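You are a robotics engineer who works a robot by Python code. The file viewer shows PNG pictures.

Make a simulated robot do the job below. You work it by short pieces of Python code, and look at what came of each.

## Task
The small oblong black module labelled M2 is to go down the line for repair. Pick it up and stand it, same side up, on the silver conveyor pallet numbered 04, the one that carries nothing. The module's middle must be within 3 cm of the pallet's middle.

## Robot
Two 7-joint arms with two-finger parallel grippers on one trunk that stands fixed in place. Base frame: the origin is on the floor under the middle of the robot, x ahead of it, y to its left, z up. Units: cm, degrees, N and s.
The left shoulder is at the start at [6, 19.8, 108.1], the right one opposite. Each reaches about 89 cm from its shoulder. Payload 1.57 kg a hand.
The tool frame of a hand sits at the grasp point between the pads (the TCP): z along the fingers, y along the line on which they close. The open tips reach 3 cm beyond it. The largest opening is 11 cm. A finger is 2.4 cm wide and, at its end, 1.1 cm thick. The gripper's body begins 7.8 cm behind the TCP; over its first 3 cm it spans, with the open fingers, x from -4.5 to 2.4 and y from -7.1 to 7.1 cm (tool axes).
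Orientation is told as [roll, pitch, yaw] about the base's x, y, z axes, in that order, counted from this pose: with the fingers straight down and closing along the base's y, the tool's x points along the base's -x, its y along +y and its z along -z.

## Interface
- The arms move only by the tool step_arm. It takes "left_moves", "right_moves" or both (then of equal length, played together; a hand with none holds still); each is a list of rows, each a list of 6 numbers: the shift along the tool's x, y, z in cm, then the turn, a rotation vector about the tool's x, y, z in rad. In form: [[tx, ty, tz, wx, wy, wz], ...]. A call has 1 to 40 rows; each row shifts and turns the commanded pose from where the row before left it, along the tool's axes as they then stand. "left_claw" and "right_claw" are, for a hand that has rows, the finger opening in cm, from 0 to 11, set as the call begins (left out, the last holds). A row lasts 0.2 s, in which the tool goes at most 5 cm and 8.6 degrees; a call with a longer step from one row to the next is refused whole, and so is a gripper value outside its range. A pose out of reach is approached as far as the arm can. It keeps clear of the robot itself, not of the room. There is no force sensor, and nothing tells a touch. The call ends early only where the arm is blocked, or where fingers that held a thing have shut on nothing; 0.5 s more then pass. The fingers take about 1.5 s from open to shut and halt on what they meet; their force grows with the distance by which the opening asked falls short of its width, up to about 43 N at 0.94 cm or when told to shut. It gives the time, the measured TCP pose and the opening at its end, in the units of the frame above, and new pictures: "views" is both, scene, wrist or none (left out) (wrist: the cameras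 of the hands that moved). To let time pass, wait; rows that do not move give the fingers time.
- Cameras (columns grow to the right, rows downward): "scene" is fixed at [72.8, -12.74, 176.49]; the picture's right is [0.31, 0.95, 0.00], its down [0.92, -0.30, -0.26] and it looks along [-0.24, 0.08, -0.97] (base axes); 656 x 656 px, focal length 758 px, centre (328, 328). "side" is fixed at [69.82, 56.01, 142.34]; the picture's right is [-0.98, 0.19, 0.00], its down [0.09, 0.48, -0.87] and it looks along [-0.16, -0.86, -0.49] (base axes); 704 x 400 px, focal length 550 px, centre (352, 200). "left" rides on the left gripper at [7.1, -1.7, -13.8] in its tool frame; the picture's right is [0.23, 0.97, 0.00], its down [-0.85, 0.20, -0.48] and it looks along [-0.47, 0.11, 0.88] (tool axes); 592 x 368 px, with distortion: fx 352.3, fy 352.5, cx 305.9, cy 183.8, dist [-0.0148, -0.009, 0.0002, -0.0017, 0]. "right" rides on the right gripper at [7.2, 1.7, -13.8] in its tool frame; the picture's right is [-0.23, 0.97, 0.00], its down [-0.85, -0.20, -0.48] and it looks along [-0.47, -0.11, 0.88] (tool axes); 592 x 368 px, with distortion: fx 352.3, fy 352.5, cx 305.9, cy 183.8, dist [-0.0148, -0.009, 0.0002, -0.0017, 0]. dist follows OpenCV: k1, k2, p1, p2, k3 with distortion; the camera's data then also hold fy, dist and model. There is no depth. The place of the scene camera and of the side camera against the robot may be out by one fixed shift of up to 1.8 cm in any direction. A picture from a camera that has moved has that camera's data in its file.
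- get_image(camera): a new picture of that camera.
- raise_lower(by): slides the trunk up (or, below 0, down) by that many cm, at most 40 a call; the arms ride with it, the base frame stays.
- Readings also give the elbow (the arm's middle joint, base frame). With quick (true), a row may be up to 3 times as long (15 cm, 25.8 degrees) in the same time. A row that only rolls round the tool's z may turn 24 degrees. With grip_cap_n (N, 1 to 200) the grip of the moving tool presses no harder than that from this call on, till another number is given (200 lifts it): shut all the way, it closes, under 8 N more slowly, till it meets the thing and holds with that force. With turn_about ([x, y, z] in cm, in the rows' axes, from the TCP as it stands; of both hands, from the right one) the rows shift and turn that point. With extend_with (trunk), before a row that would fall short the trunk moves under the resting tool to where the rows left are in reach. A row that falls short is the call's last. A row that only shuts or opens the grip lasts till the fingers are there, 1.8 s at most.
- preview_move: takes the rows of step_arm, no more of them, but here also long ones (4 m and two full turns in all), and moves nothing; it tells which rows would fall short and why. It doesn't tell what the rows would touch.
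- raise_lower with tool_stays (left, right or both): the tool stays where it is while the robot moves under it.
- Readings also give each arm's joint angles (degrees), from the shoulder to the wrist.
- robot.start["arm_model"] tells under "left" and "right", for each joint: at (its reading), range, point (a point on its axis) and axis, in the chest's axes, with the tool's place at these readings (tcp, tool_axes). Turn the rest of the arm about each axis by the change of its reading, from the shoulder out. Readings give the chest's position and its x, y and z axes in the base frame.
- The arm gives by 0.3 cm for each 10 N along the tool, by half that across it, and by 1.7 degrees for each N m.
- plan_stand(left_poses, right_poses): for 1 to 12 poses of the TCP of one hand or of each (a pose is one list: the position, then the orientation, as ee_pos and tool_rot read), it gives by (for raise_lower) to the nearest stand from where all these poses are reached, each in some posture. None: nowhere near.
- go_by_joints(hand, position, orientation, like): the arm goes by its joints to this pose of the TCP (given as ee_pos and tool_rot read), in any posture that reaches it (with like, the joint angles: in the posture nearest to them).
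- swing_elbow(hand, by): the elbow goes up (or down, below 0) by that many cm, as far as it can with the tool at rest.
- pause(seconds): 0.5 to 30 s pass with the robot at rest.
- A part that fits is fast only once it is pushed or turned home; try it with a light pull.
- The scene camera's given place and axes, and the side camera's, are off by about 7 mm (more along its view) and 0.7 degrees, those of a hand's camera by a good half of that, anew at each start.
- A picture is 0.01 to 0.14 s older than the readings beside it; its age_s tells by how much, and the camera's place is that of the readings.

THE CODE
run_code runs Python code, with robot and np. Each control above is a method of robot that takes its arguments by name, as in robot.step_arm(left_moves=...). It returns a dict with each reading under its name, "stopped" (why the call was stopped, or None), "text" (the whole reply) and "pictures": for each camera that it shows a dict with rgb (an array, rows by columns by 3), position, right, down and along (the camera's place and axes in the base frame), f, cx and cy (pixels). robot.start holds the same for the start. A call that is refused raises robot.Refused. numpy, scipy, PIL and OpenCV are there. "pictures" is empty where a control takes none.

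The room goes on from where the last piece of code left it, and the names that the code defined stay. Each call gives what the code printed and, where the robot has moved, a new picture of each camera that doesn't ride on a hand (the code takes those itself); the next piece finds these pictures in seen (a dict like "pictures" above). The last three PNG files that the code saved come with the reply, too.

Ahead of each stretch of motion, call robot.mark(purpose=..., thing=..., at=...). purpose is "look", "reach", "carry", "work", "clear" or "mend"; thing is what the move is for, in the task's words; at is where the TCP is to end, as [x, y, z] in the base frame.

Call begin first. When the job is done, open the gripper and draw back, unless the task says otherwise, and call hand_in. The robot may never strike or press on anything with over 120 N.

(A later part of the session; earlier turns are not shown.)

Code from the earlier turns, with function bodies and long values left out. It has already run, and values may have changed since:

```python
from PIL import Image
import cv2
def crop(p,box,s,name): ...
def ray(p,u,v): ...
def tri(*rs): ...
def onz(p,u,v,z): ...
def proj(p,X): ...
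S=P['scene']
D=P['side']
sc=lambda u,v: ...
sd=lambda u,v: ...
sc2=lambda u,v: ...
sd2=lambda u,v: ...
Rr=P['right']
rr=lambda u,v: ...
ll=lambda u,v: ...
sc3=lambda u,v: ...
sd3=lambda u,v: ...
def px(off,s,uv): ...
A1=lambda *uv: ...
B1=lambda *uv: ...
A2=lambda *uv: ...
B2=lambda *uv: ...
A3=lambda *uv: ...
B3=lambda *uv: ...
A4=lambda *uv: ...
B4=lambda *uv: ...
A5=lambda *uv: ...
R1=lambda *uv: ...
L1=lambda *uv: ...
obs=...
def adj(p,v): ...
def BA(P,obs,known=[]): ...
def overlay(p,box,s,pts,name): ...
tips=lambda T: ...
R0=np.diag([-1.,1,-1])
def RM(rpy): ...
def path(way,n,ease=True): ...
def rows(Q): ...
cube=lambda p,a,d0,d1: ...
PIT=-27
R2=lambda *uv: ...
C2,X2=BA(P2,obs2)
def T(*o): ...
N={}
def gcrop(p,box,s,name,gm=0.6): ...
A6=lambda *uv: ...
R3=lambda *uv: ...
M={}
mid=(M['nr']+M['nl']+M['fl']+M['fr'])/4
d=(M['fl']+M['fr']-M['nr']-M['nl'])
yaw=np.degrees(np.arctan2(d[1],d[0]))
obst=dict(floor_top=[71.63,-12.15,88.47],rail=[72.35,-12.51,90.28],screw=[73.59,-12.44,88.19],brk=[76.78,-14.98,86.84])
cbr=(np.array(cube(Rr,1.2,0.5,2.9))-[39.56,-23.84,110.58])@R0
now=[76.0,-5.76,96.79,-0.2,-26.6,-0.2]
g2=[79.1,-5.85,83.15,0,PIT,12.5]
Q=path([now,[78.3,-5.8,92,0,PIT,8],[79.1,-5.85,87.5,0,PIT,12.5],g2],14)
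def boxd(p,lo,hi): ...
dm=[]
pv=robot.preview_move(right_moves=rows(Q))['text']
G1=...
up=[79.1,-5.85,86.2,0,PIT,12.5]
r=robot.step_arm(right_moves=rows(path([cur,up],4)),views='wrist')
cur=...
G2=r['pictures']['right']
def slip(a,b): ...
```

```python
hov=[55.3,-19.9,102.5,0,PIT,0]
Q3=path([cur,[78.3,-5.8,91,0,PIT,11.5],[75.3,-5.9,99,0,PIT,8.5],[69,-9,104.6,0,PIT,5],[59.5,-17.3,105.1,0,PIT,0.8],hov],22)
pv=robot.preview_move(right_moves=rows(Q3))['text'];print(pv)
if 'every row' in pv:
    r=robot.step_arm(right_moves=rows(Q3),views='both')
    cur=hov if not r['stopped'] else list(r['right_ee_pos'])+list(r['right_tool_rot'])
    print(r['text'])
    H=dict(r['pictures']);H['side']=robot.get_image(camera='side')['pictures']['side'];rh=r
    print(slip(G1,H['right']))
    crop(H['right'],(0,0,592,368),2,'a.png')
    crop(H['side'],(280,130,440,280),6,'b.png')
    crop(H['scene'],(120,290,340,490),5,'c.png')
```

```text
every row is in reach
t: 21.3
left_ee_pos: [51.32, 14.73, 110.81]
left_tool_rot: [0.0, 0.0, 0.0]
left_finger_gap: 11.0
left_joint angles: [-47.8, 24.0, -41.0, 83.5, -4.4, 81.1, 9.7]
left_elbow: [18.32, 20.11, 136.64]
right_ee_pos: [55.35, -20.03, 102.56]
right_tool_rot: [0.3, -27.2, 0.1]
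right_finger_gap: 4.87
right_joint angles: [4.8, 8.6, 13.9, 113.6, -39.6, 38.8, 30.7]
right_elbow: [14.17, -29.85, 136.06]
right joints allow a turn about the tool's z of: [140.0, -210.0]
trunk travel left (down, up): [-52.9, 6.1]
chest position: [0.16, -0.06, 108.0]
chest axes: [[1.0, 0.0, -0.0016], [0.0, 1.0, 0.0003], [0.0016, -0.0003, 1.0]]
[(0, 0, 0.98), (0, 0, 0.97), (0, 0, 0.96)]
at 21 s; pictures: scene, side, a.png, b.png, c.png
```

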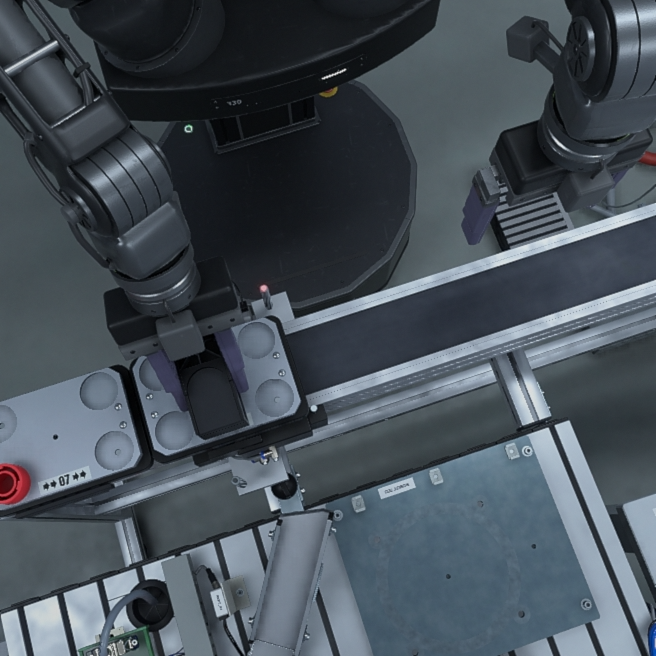

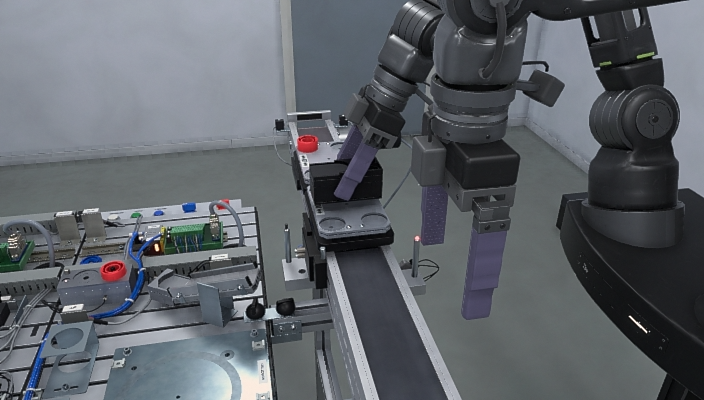

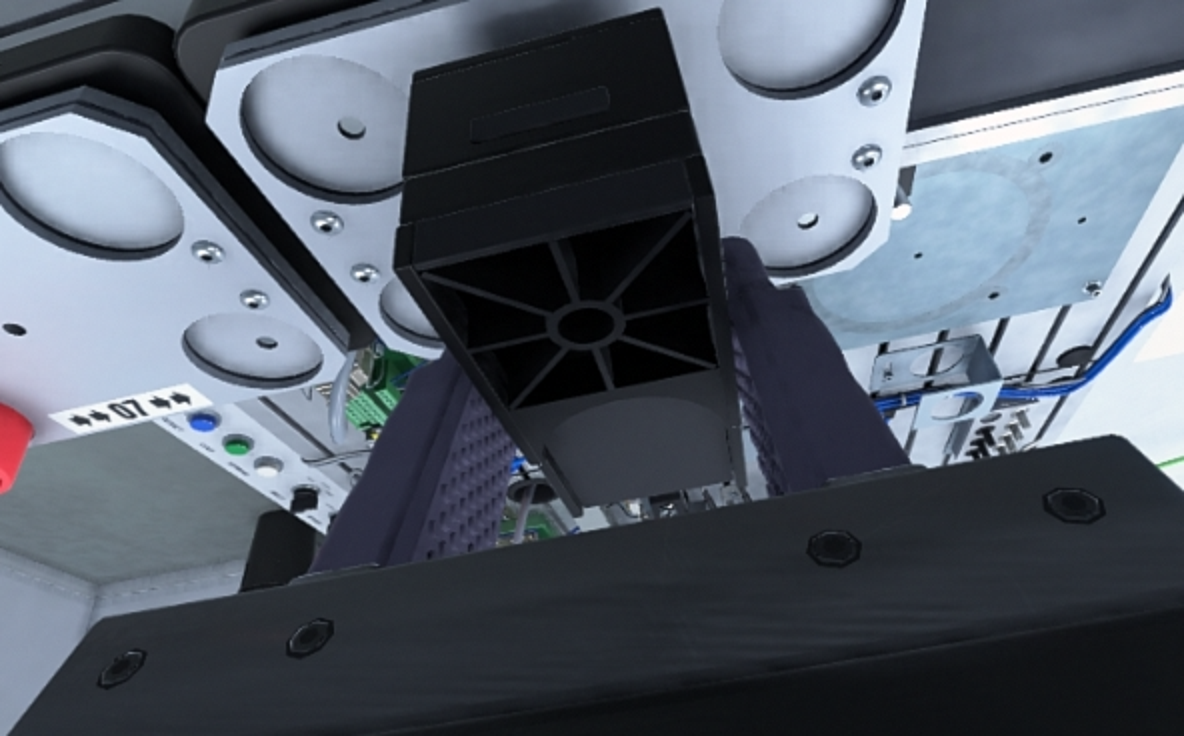

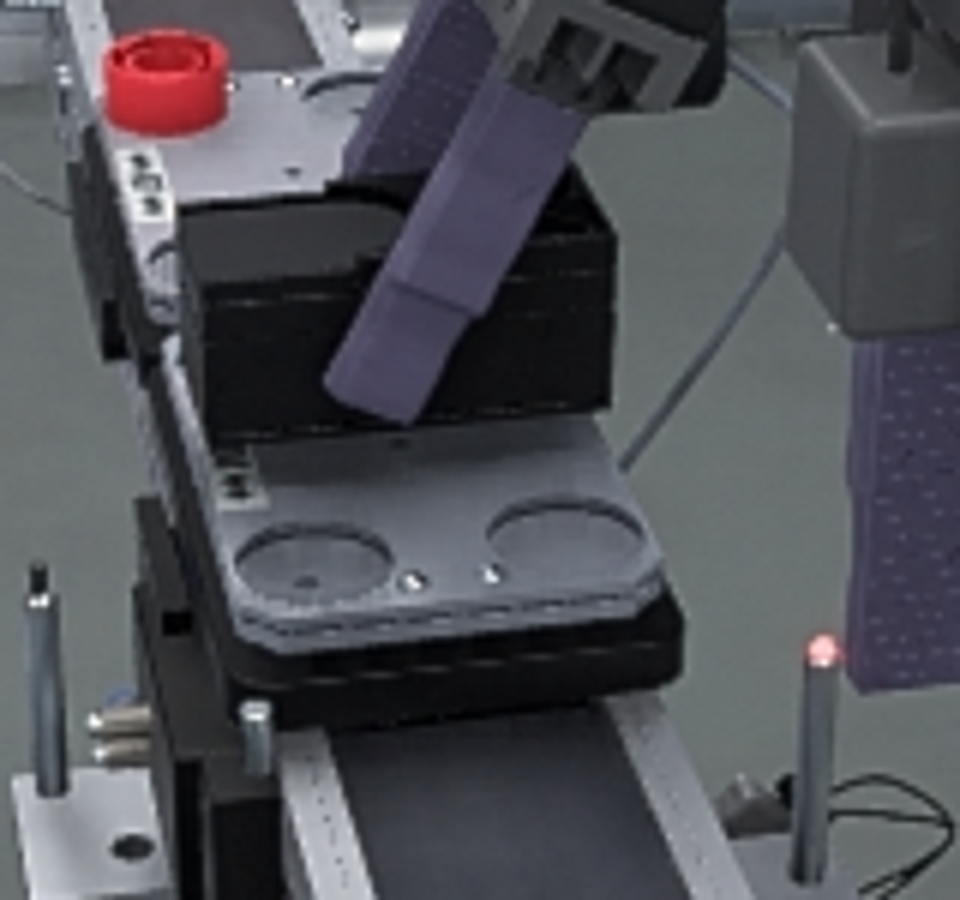

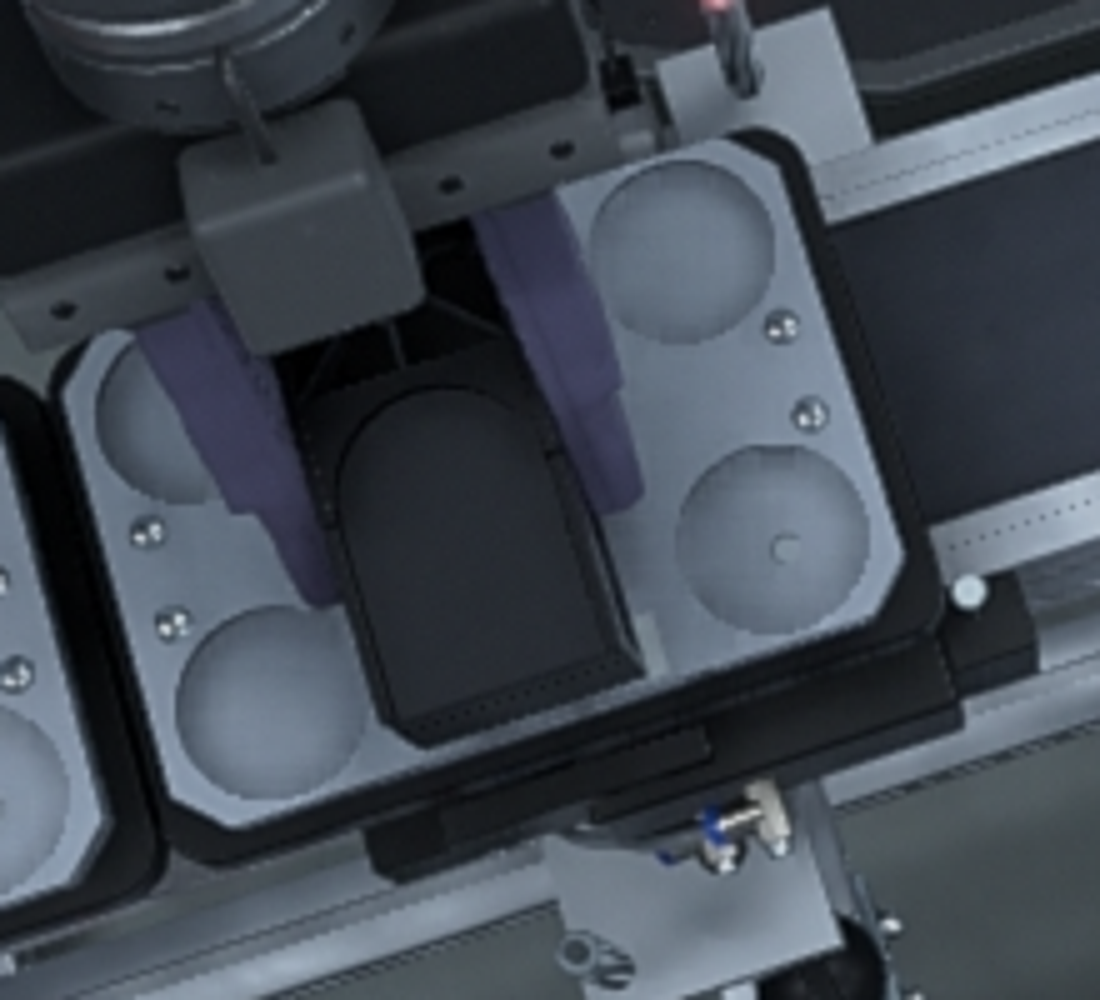

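```python
C2['r4']=adj(H['right'],np.array([0.04,-0.01,-0.01,0.17,-0.08,-0.11]))
R4=lambda *uv:('r4',px((0,0),2,uv)); B5=lambda *uv:('side',px((280,130),6,uv))
for n,uv in dict(s1=(874,92),s2=(867,158),s3=(326,224),s4=(365,274),mid7=(14,329)).items():
    print(n,T(*obs[n][:2],R4(*uv)),T(obs[n][0],R4(*uv)))
print('bottom near-left',T(B5(610,407),R4(660,7)))
print('bottom far-left',T(B5(209,446),A2(644,676)))
print('top near-left',T(B5(617,232),R4(714,197)))
print('top far-left',T(B5(199,282),A2(620,648),R4(746,482)))
```

```text
s1 (array([ 54.34, -12.79,  97.15]), [0.04, 0.06, 0.08]) (array([ 54.31, -12.77,  97.12]), [0.06, 0.06])
s2 (array([ 56.35, -12.77,  97.2 ]), [0.03, 0.04, 0.07]) (array([ 56.34, -12.76,  97.15]), [0.04, 0.04])
s3 (array([ 54.39, -27.03,  97.05]), [0.09, 0.05, 0.09]) (array([ 54.37, -27.02,  97.03]), [0.09, 0.09])
s4 (array([ 56.44, -27.  ,  97.1 ]), [0.09, 0.08, 0.09]) (array([ 56.42, -27.  ,  97.03]), [0.07, 0.07])
mid7 (array([ 55.44, -37.55,  97.06]), [0.16, 0.11, 0.17]) (array([ 55.4 , -37.55,  96.97]), [0.15, 0.15])
bottom near-left (array([ 50.03, -17.71,  98.81]), [0.12, 0.12])
bottom far-left (array([ 60.89, -17.63,  98.9 ]), [0.03, 0.03])
top near-left (array([ 50.04, -17.69, 104.  ]), [0.08, 0.08])
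top far-left (array([ 60.97, -17.62, 103.63]), [0.06, 0.04, 0.05])
at 21 s; pictures: none, as the robot has not moved
```

```python
pl=[55.25,-19.8,100.72,0,PIT,0]
robot.mark(purpose='carry',thing='black module M2',at=pl[:3])
r=robot.step_arm(right_moves=rows(path([cur,pl],4)),views='wrist')
cur=pl if not r['stopped'] else list(r['right_ee_pos'])+list(r['right_tool_rot'])
print(r['stopped'],r['right_ee_pos'],r['right_tool_rot'],r['right_finger_gap'])
K=r['pictures']['right'];print(slip(G1,K))
crop(K,(0,0,592,368),2,'a.png')
crop(robot.get_image(camera='side')['pictures']['side'],(280,130,440,280),6,'b.png')
```

```text
None [55.3, -19.95, 100.97] [0.2, -27.1, 0.1] 4.87
[(0, 0, 0.98), (0, 0, 0.98), (0, 0, 0.94)]
at 22 s; pictures: scene, side, a.png, b.png
```

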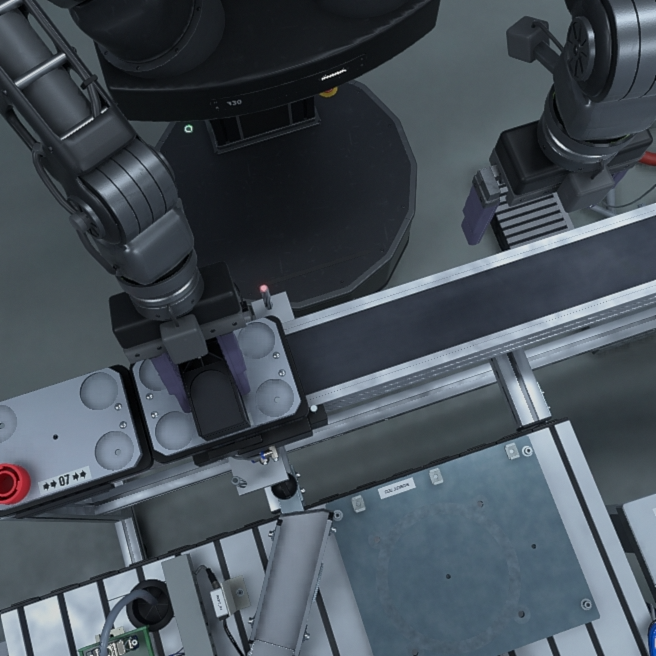

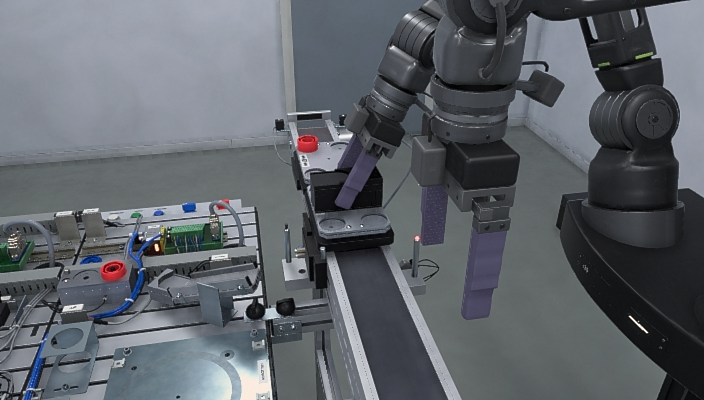

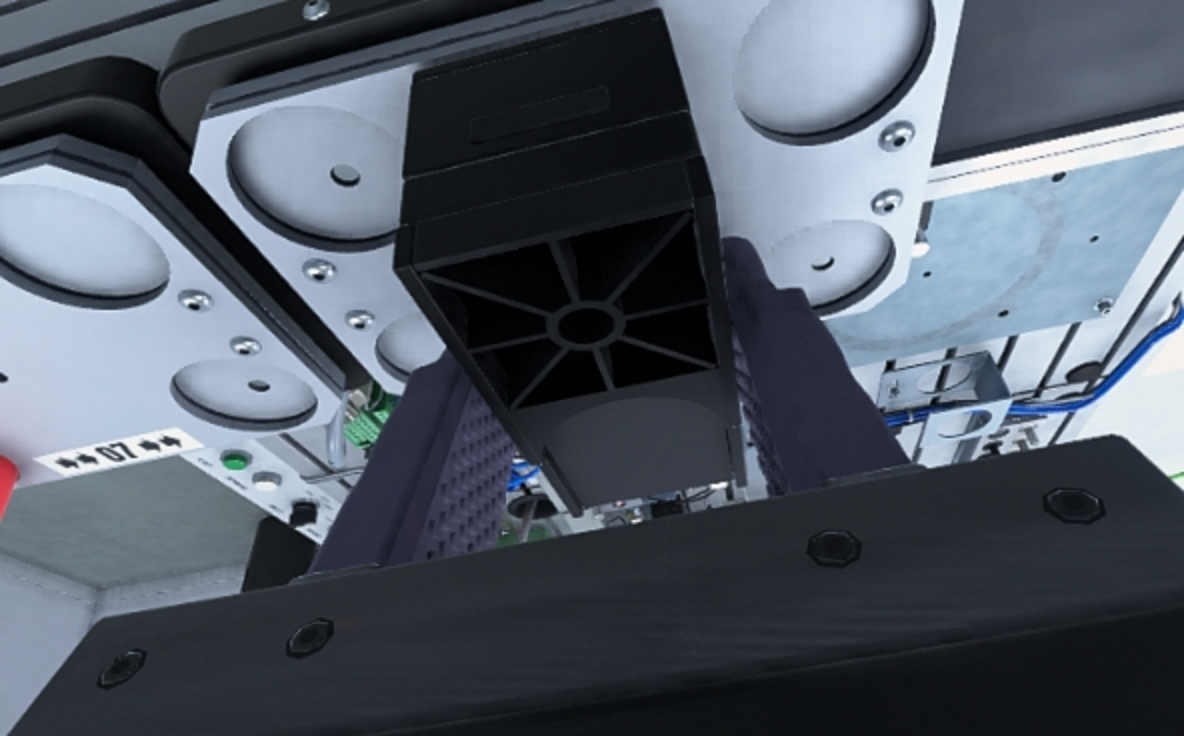

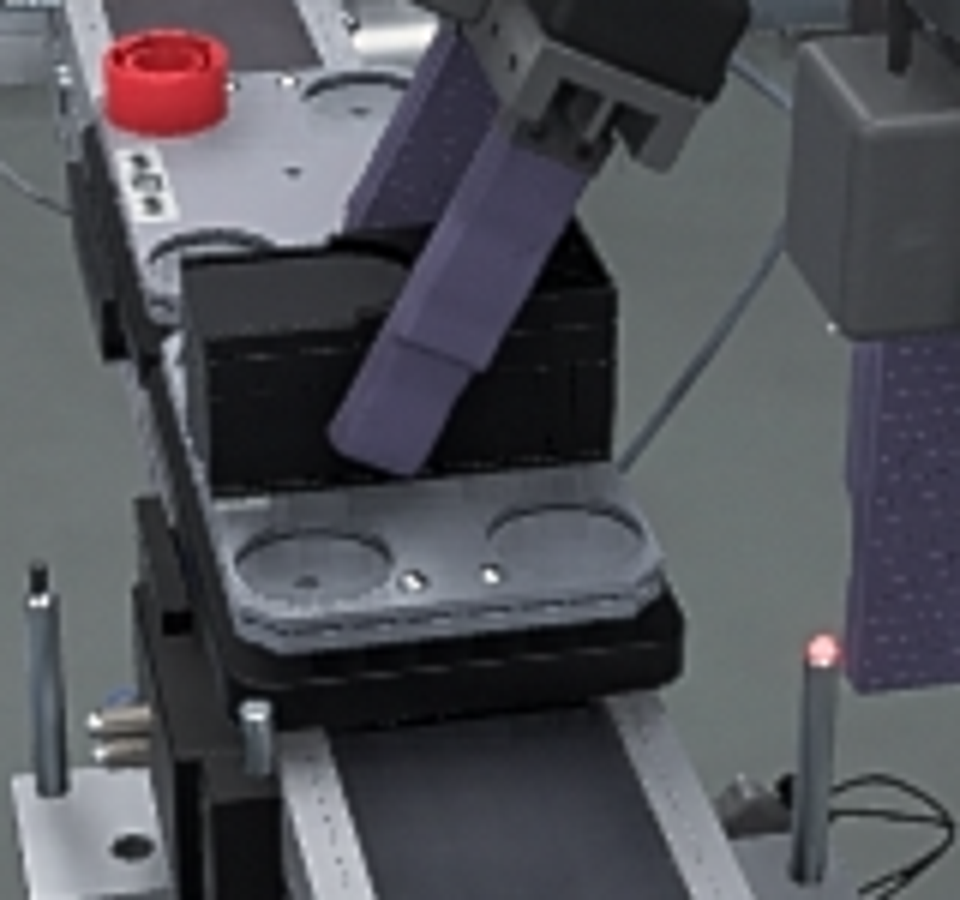

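```python
end=[45,-29,110,0,-24,20]
Q5=path([cur,[52.3,-19.8,107,0,PIT,0],[49.5,-22.5,109.6,0,-26,6],end],11)
pv=robot.preview_move(right_moves=rows(Q5))['text'];print(pv)
robot.mark(purpose='clear',thing='black module M2',at=end[:3])
r=robot.step_arm(right_moves=[[0]*6],right_claw=9.5)
print(r['stopped'],r['right_ee_pos'],r['right_finger_gap'])
if 'every row' in pv and r['right_finger_gap']>8:
    r=robot.step_arm(right_moves=rows(Q5),views='both');cur=end
    print(r['text'])
    F=dict(r['pictures']);F['side']=robot.get_image(camera='side')['pictures']['side']
    gcrop(F['right'],(150,30,450,270),4,'a.png',0.8)
    gcrop(F['side'],(280,130,440,280),6,'b.png',0.8)
    gcrop(F['scene'],(120,290,340,490),5,'c.png',0.8)
```

```text
every row is in reach
None [55.24, -19.89, 100.75] 9.51
t: 26.5
left_ee_pos: [51.33, 14.71, 110.81]
left_tool_rot: [0.0, 0.0, 0.0]
left_finger_gap: 11.0
left_joint angles: [-47.6, 24.1, -41.0, 83.4, -4.3, 81.1, 9.6]
left_elbow: [18.01, 20.06, 136.58]
right_ee_pos: [44.99, -29.09, 109.96]
right_tool_rot: [0.2, -24.3, 20.0]
right_finger_gap: 9.51
right_joint angles: [6.2, -13.8, -0.7, 116.3, -9.5, 53.8, -26.9]
right_elbow: [2.08, -30.04, 137.0]
right joints allow a turn about the tool's z of: [210.0, -150.0]
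trunk travel left (down, up): [-52.9, 6.1]
chest position: [0.12, -0.07, 108.0]
chest axes: [[1.0, 0.0, -0.0012], [0.0, 1.0, 0.0005], [0.0012, -0.0005, 1.0]]
at 27 s; pictures: scene, side, a.png, b.png, c.png
```

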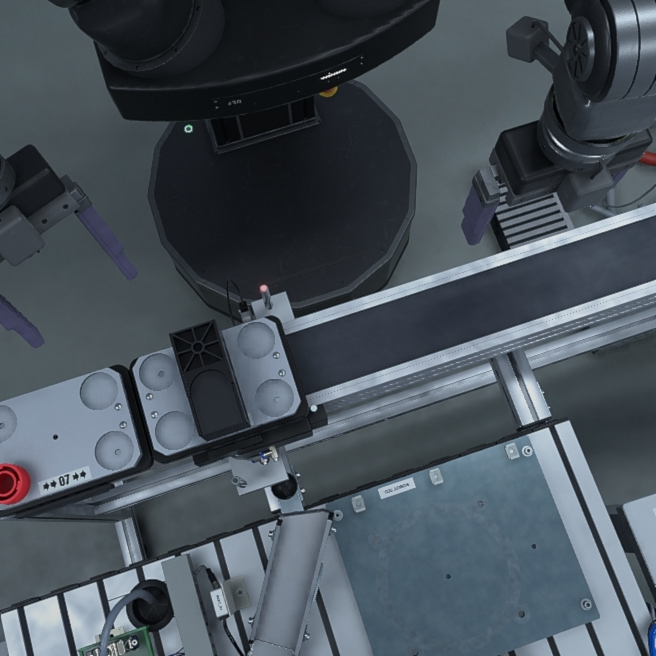

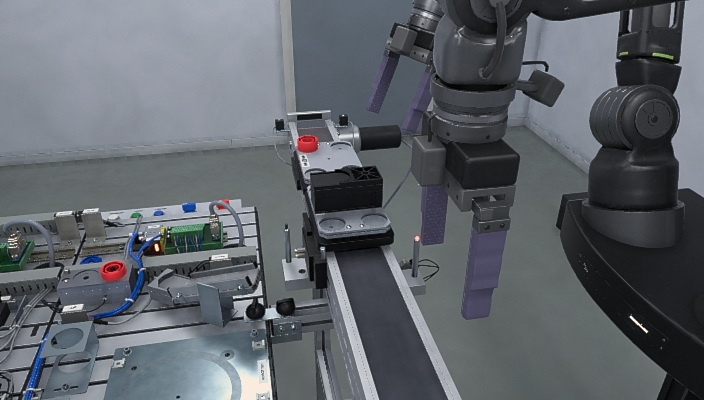

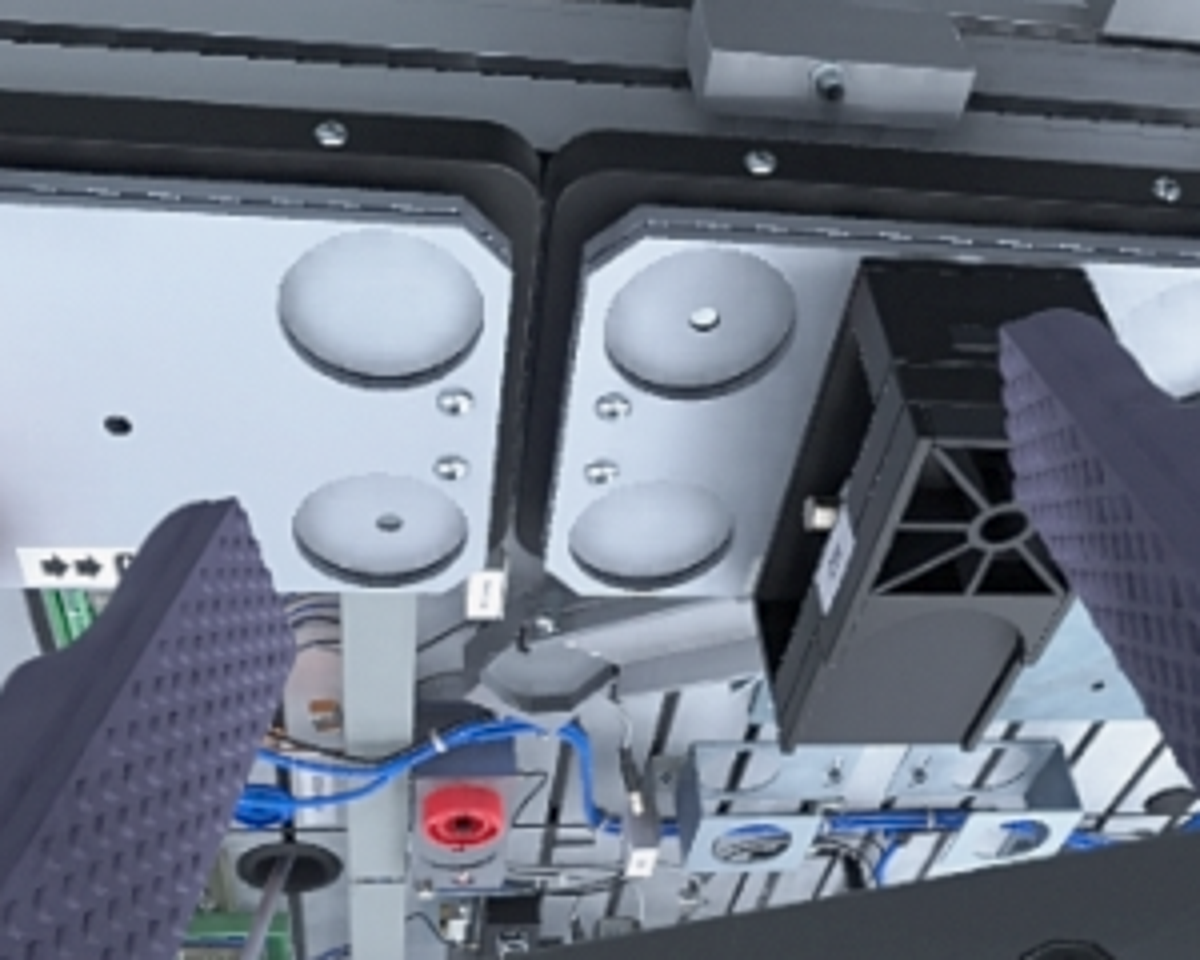

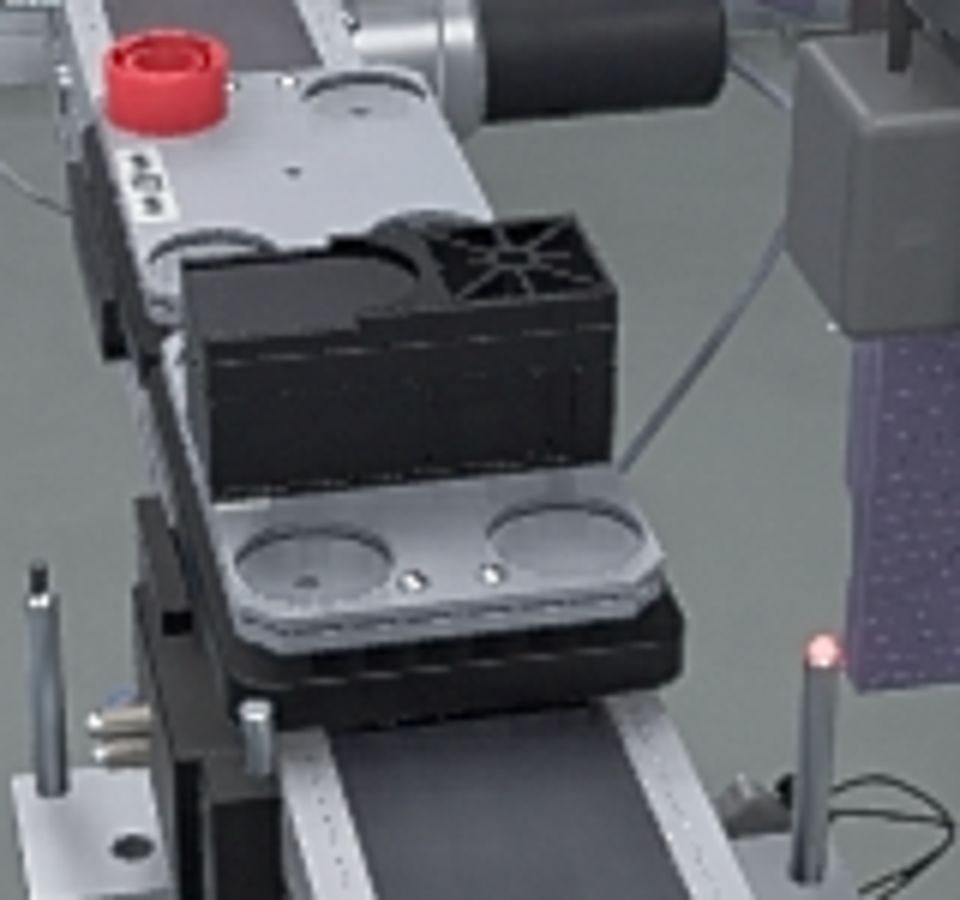

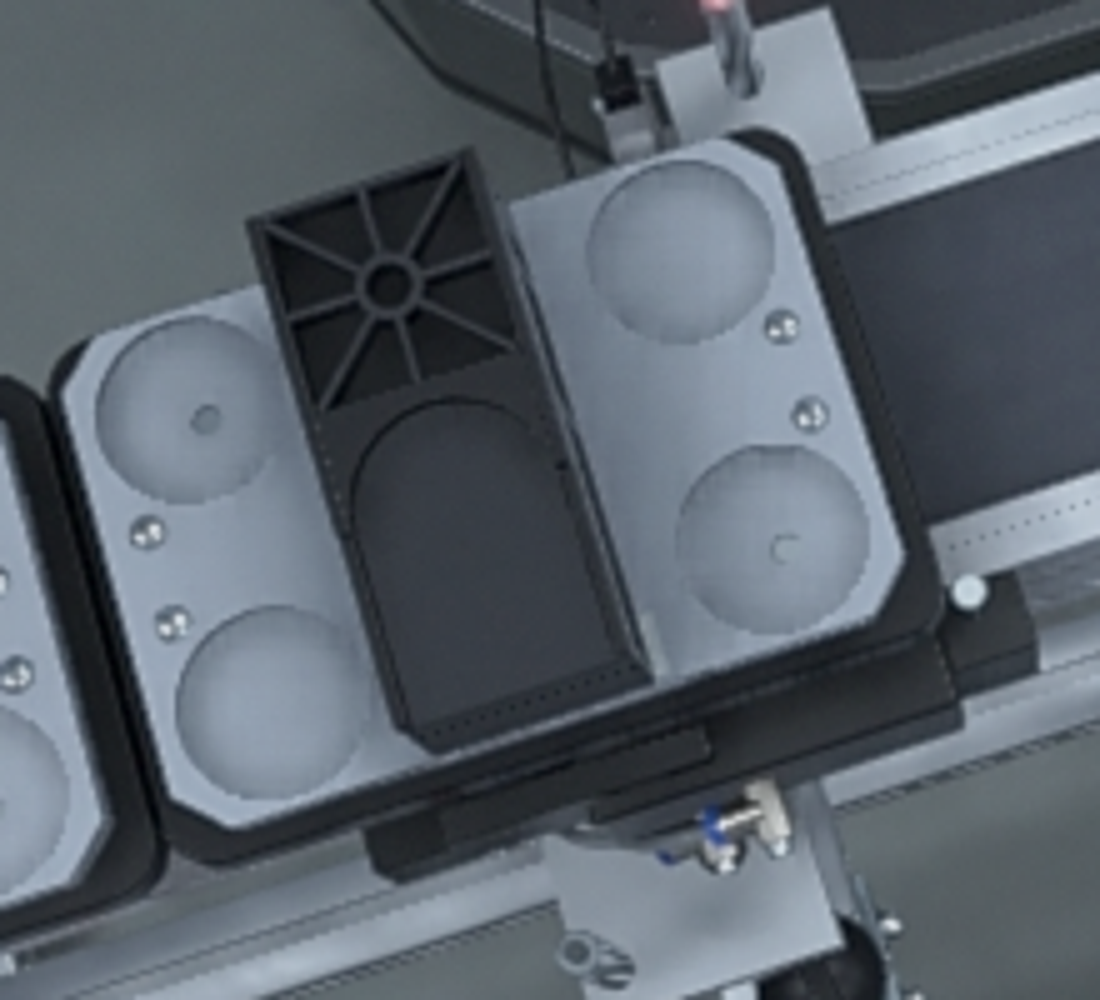

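```python
cs=[T(A2(247,220),B5(574,213)),T(A2(470,146),B5(617,289)),T(A2(631,655),B5(206,341)),T(A2(393,726),B5(181,262))]
print(cs);m=np.mean([c[0] for c in cs],0);print(m,X2['mid'],np.linalg.norm((m-X2['mid'])[:2]))
av=np.mean([robot.get_image(camera='right')['pictures']['right']['rgb'] for _ in range(6)],0).astype('float32')
cam=adj(F['right'],np.array([0.04,-0.01,-0.01,0.17,-0.08,-0.11]))
src=np.float32([proj(cam,[x,m[1]-2.43,z]) for x,z in [(52.5,103),(58.5,103),(58.5,98.5),(52.5,98.5)]])
Hm=cv2.getPerspectiveTransform(src,np.float32([[0,0],[480,0],[480,360],[0,360]]))
Image.fromarray(np.clip(cv2.warpPerspective(av,Hm,(480,360),flags=cv2.INTER_CUBIC)*1.3,0,255).astype('uint8')).save('a.png')
```

```text
[(array([ 50.1 , -22.42, 102.35]), [0.01, 0.01]), (array([ 50.05, -17.7 , 102.41]), [0.01, 0.01]), (array([ 60.89, -17.54, 102.04]), [0.04, 0.04]), (array([ 60.83, -22.4 , 101.9 ]), [0.04, 0.04])]
[ 55.4675 -20.015  102.175 ] [ 55.41 -19.85  97.16] 0.17473193755006622
at 27 s; pictures: a.png
```

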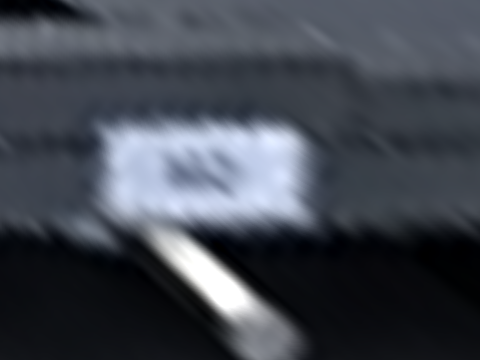

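Request:
hand_in()

```text
Handed in.
```

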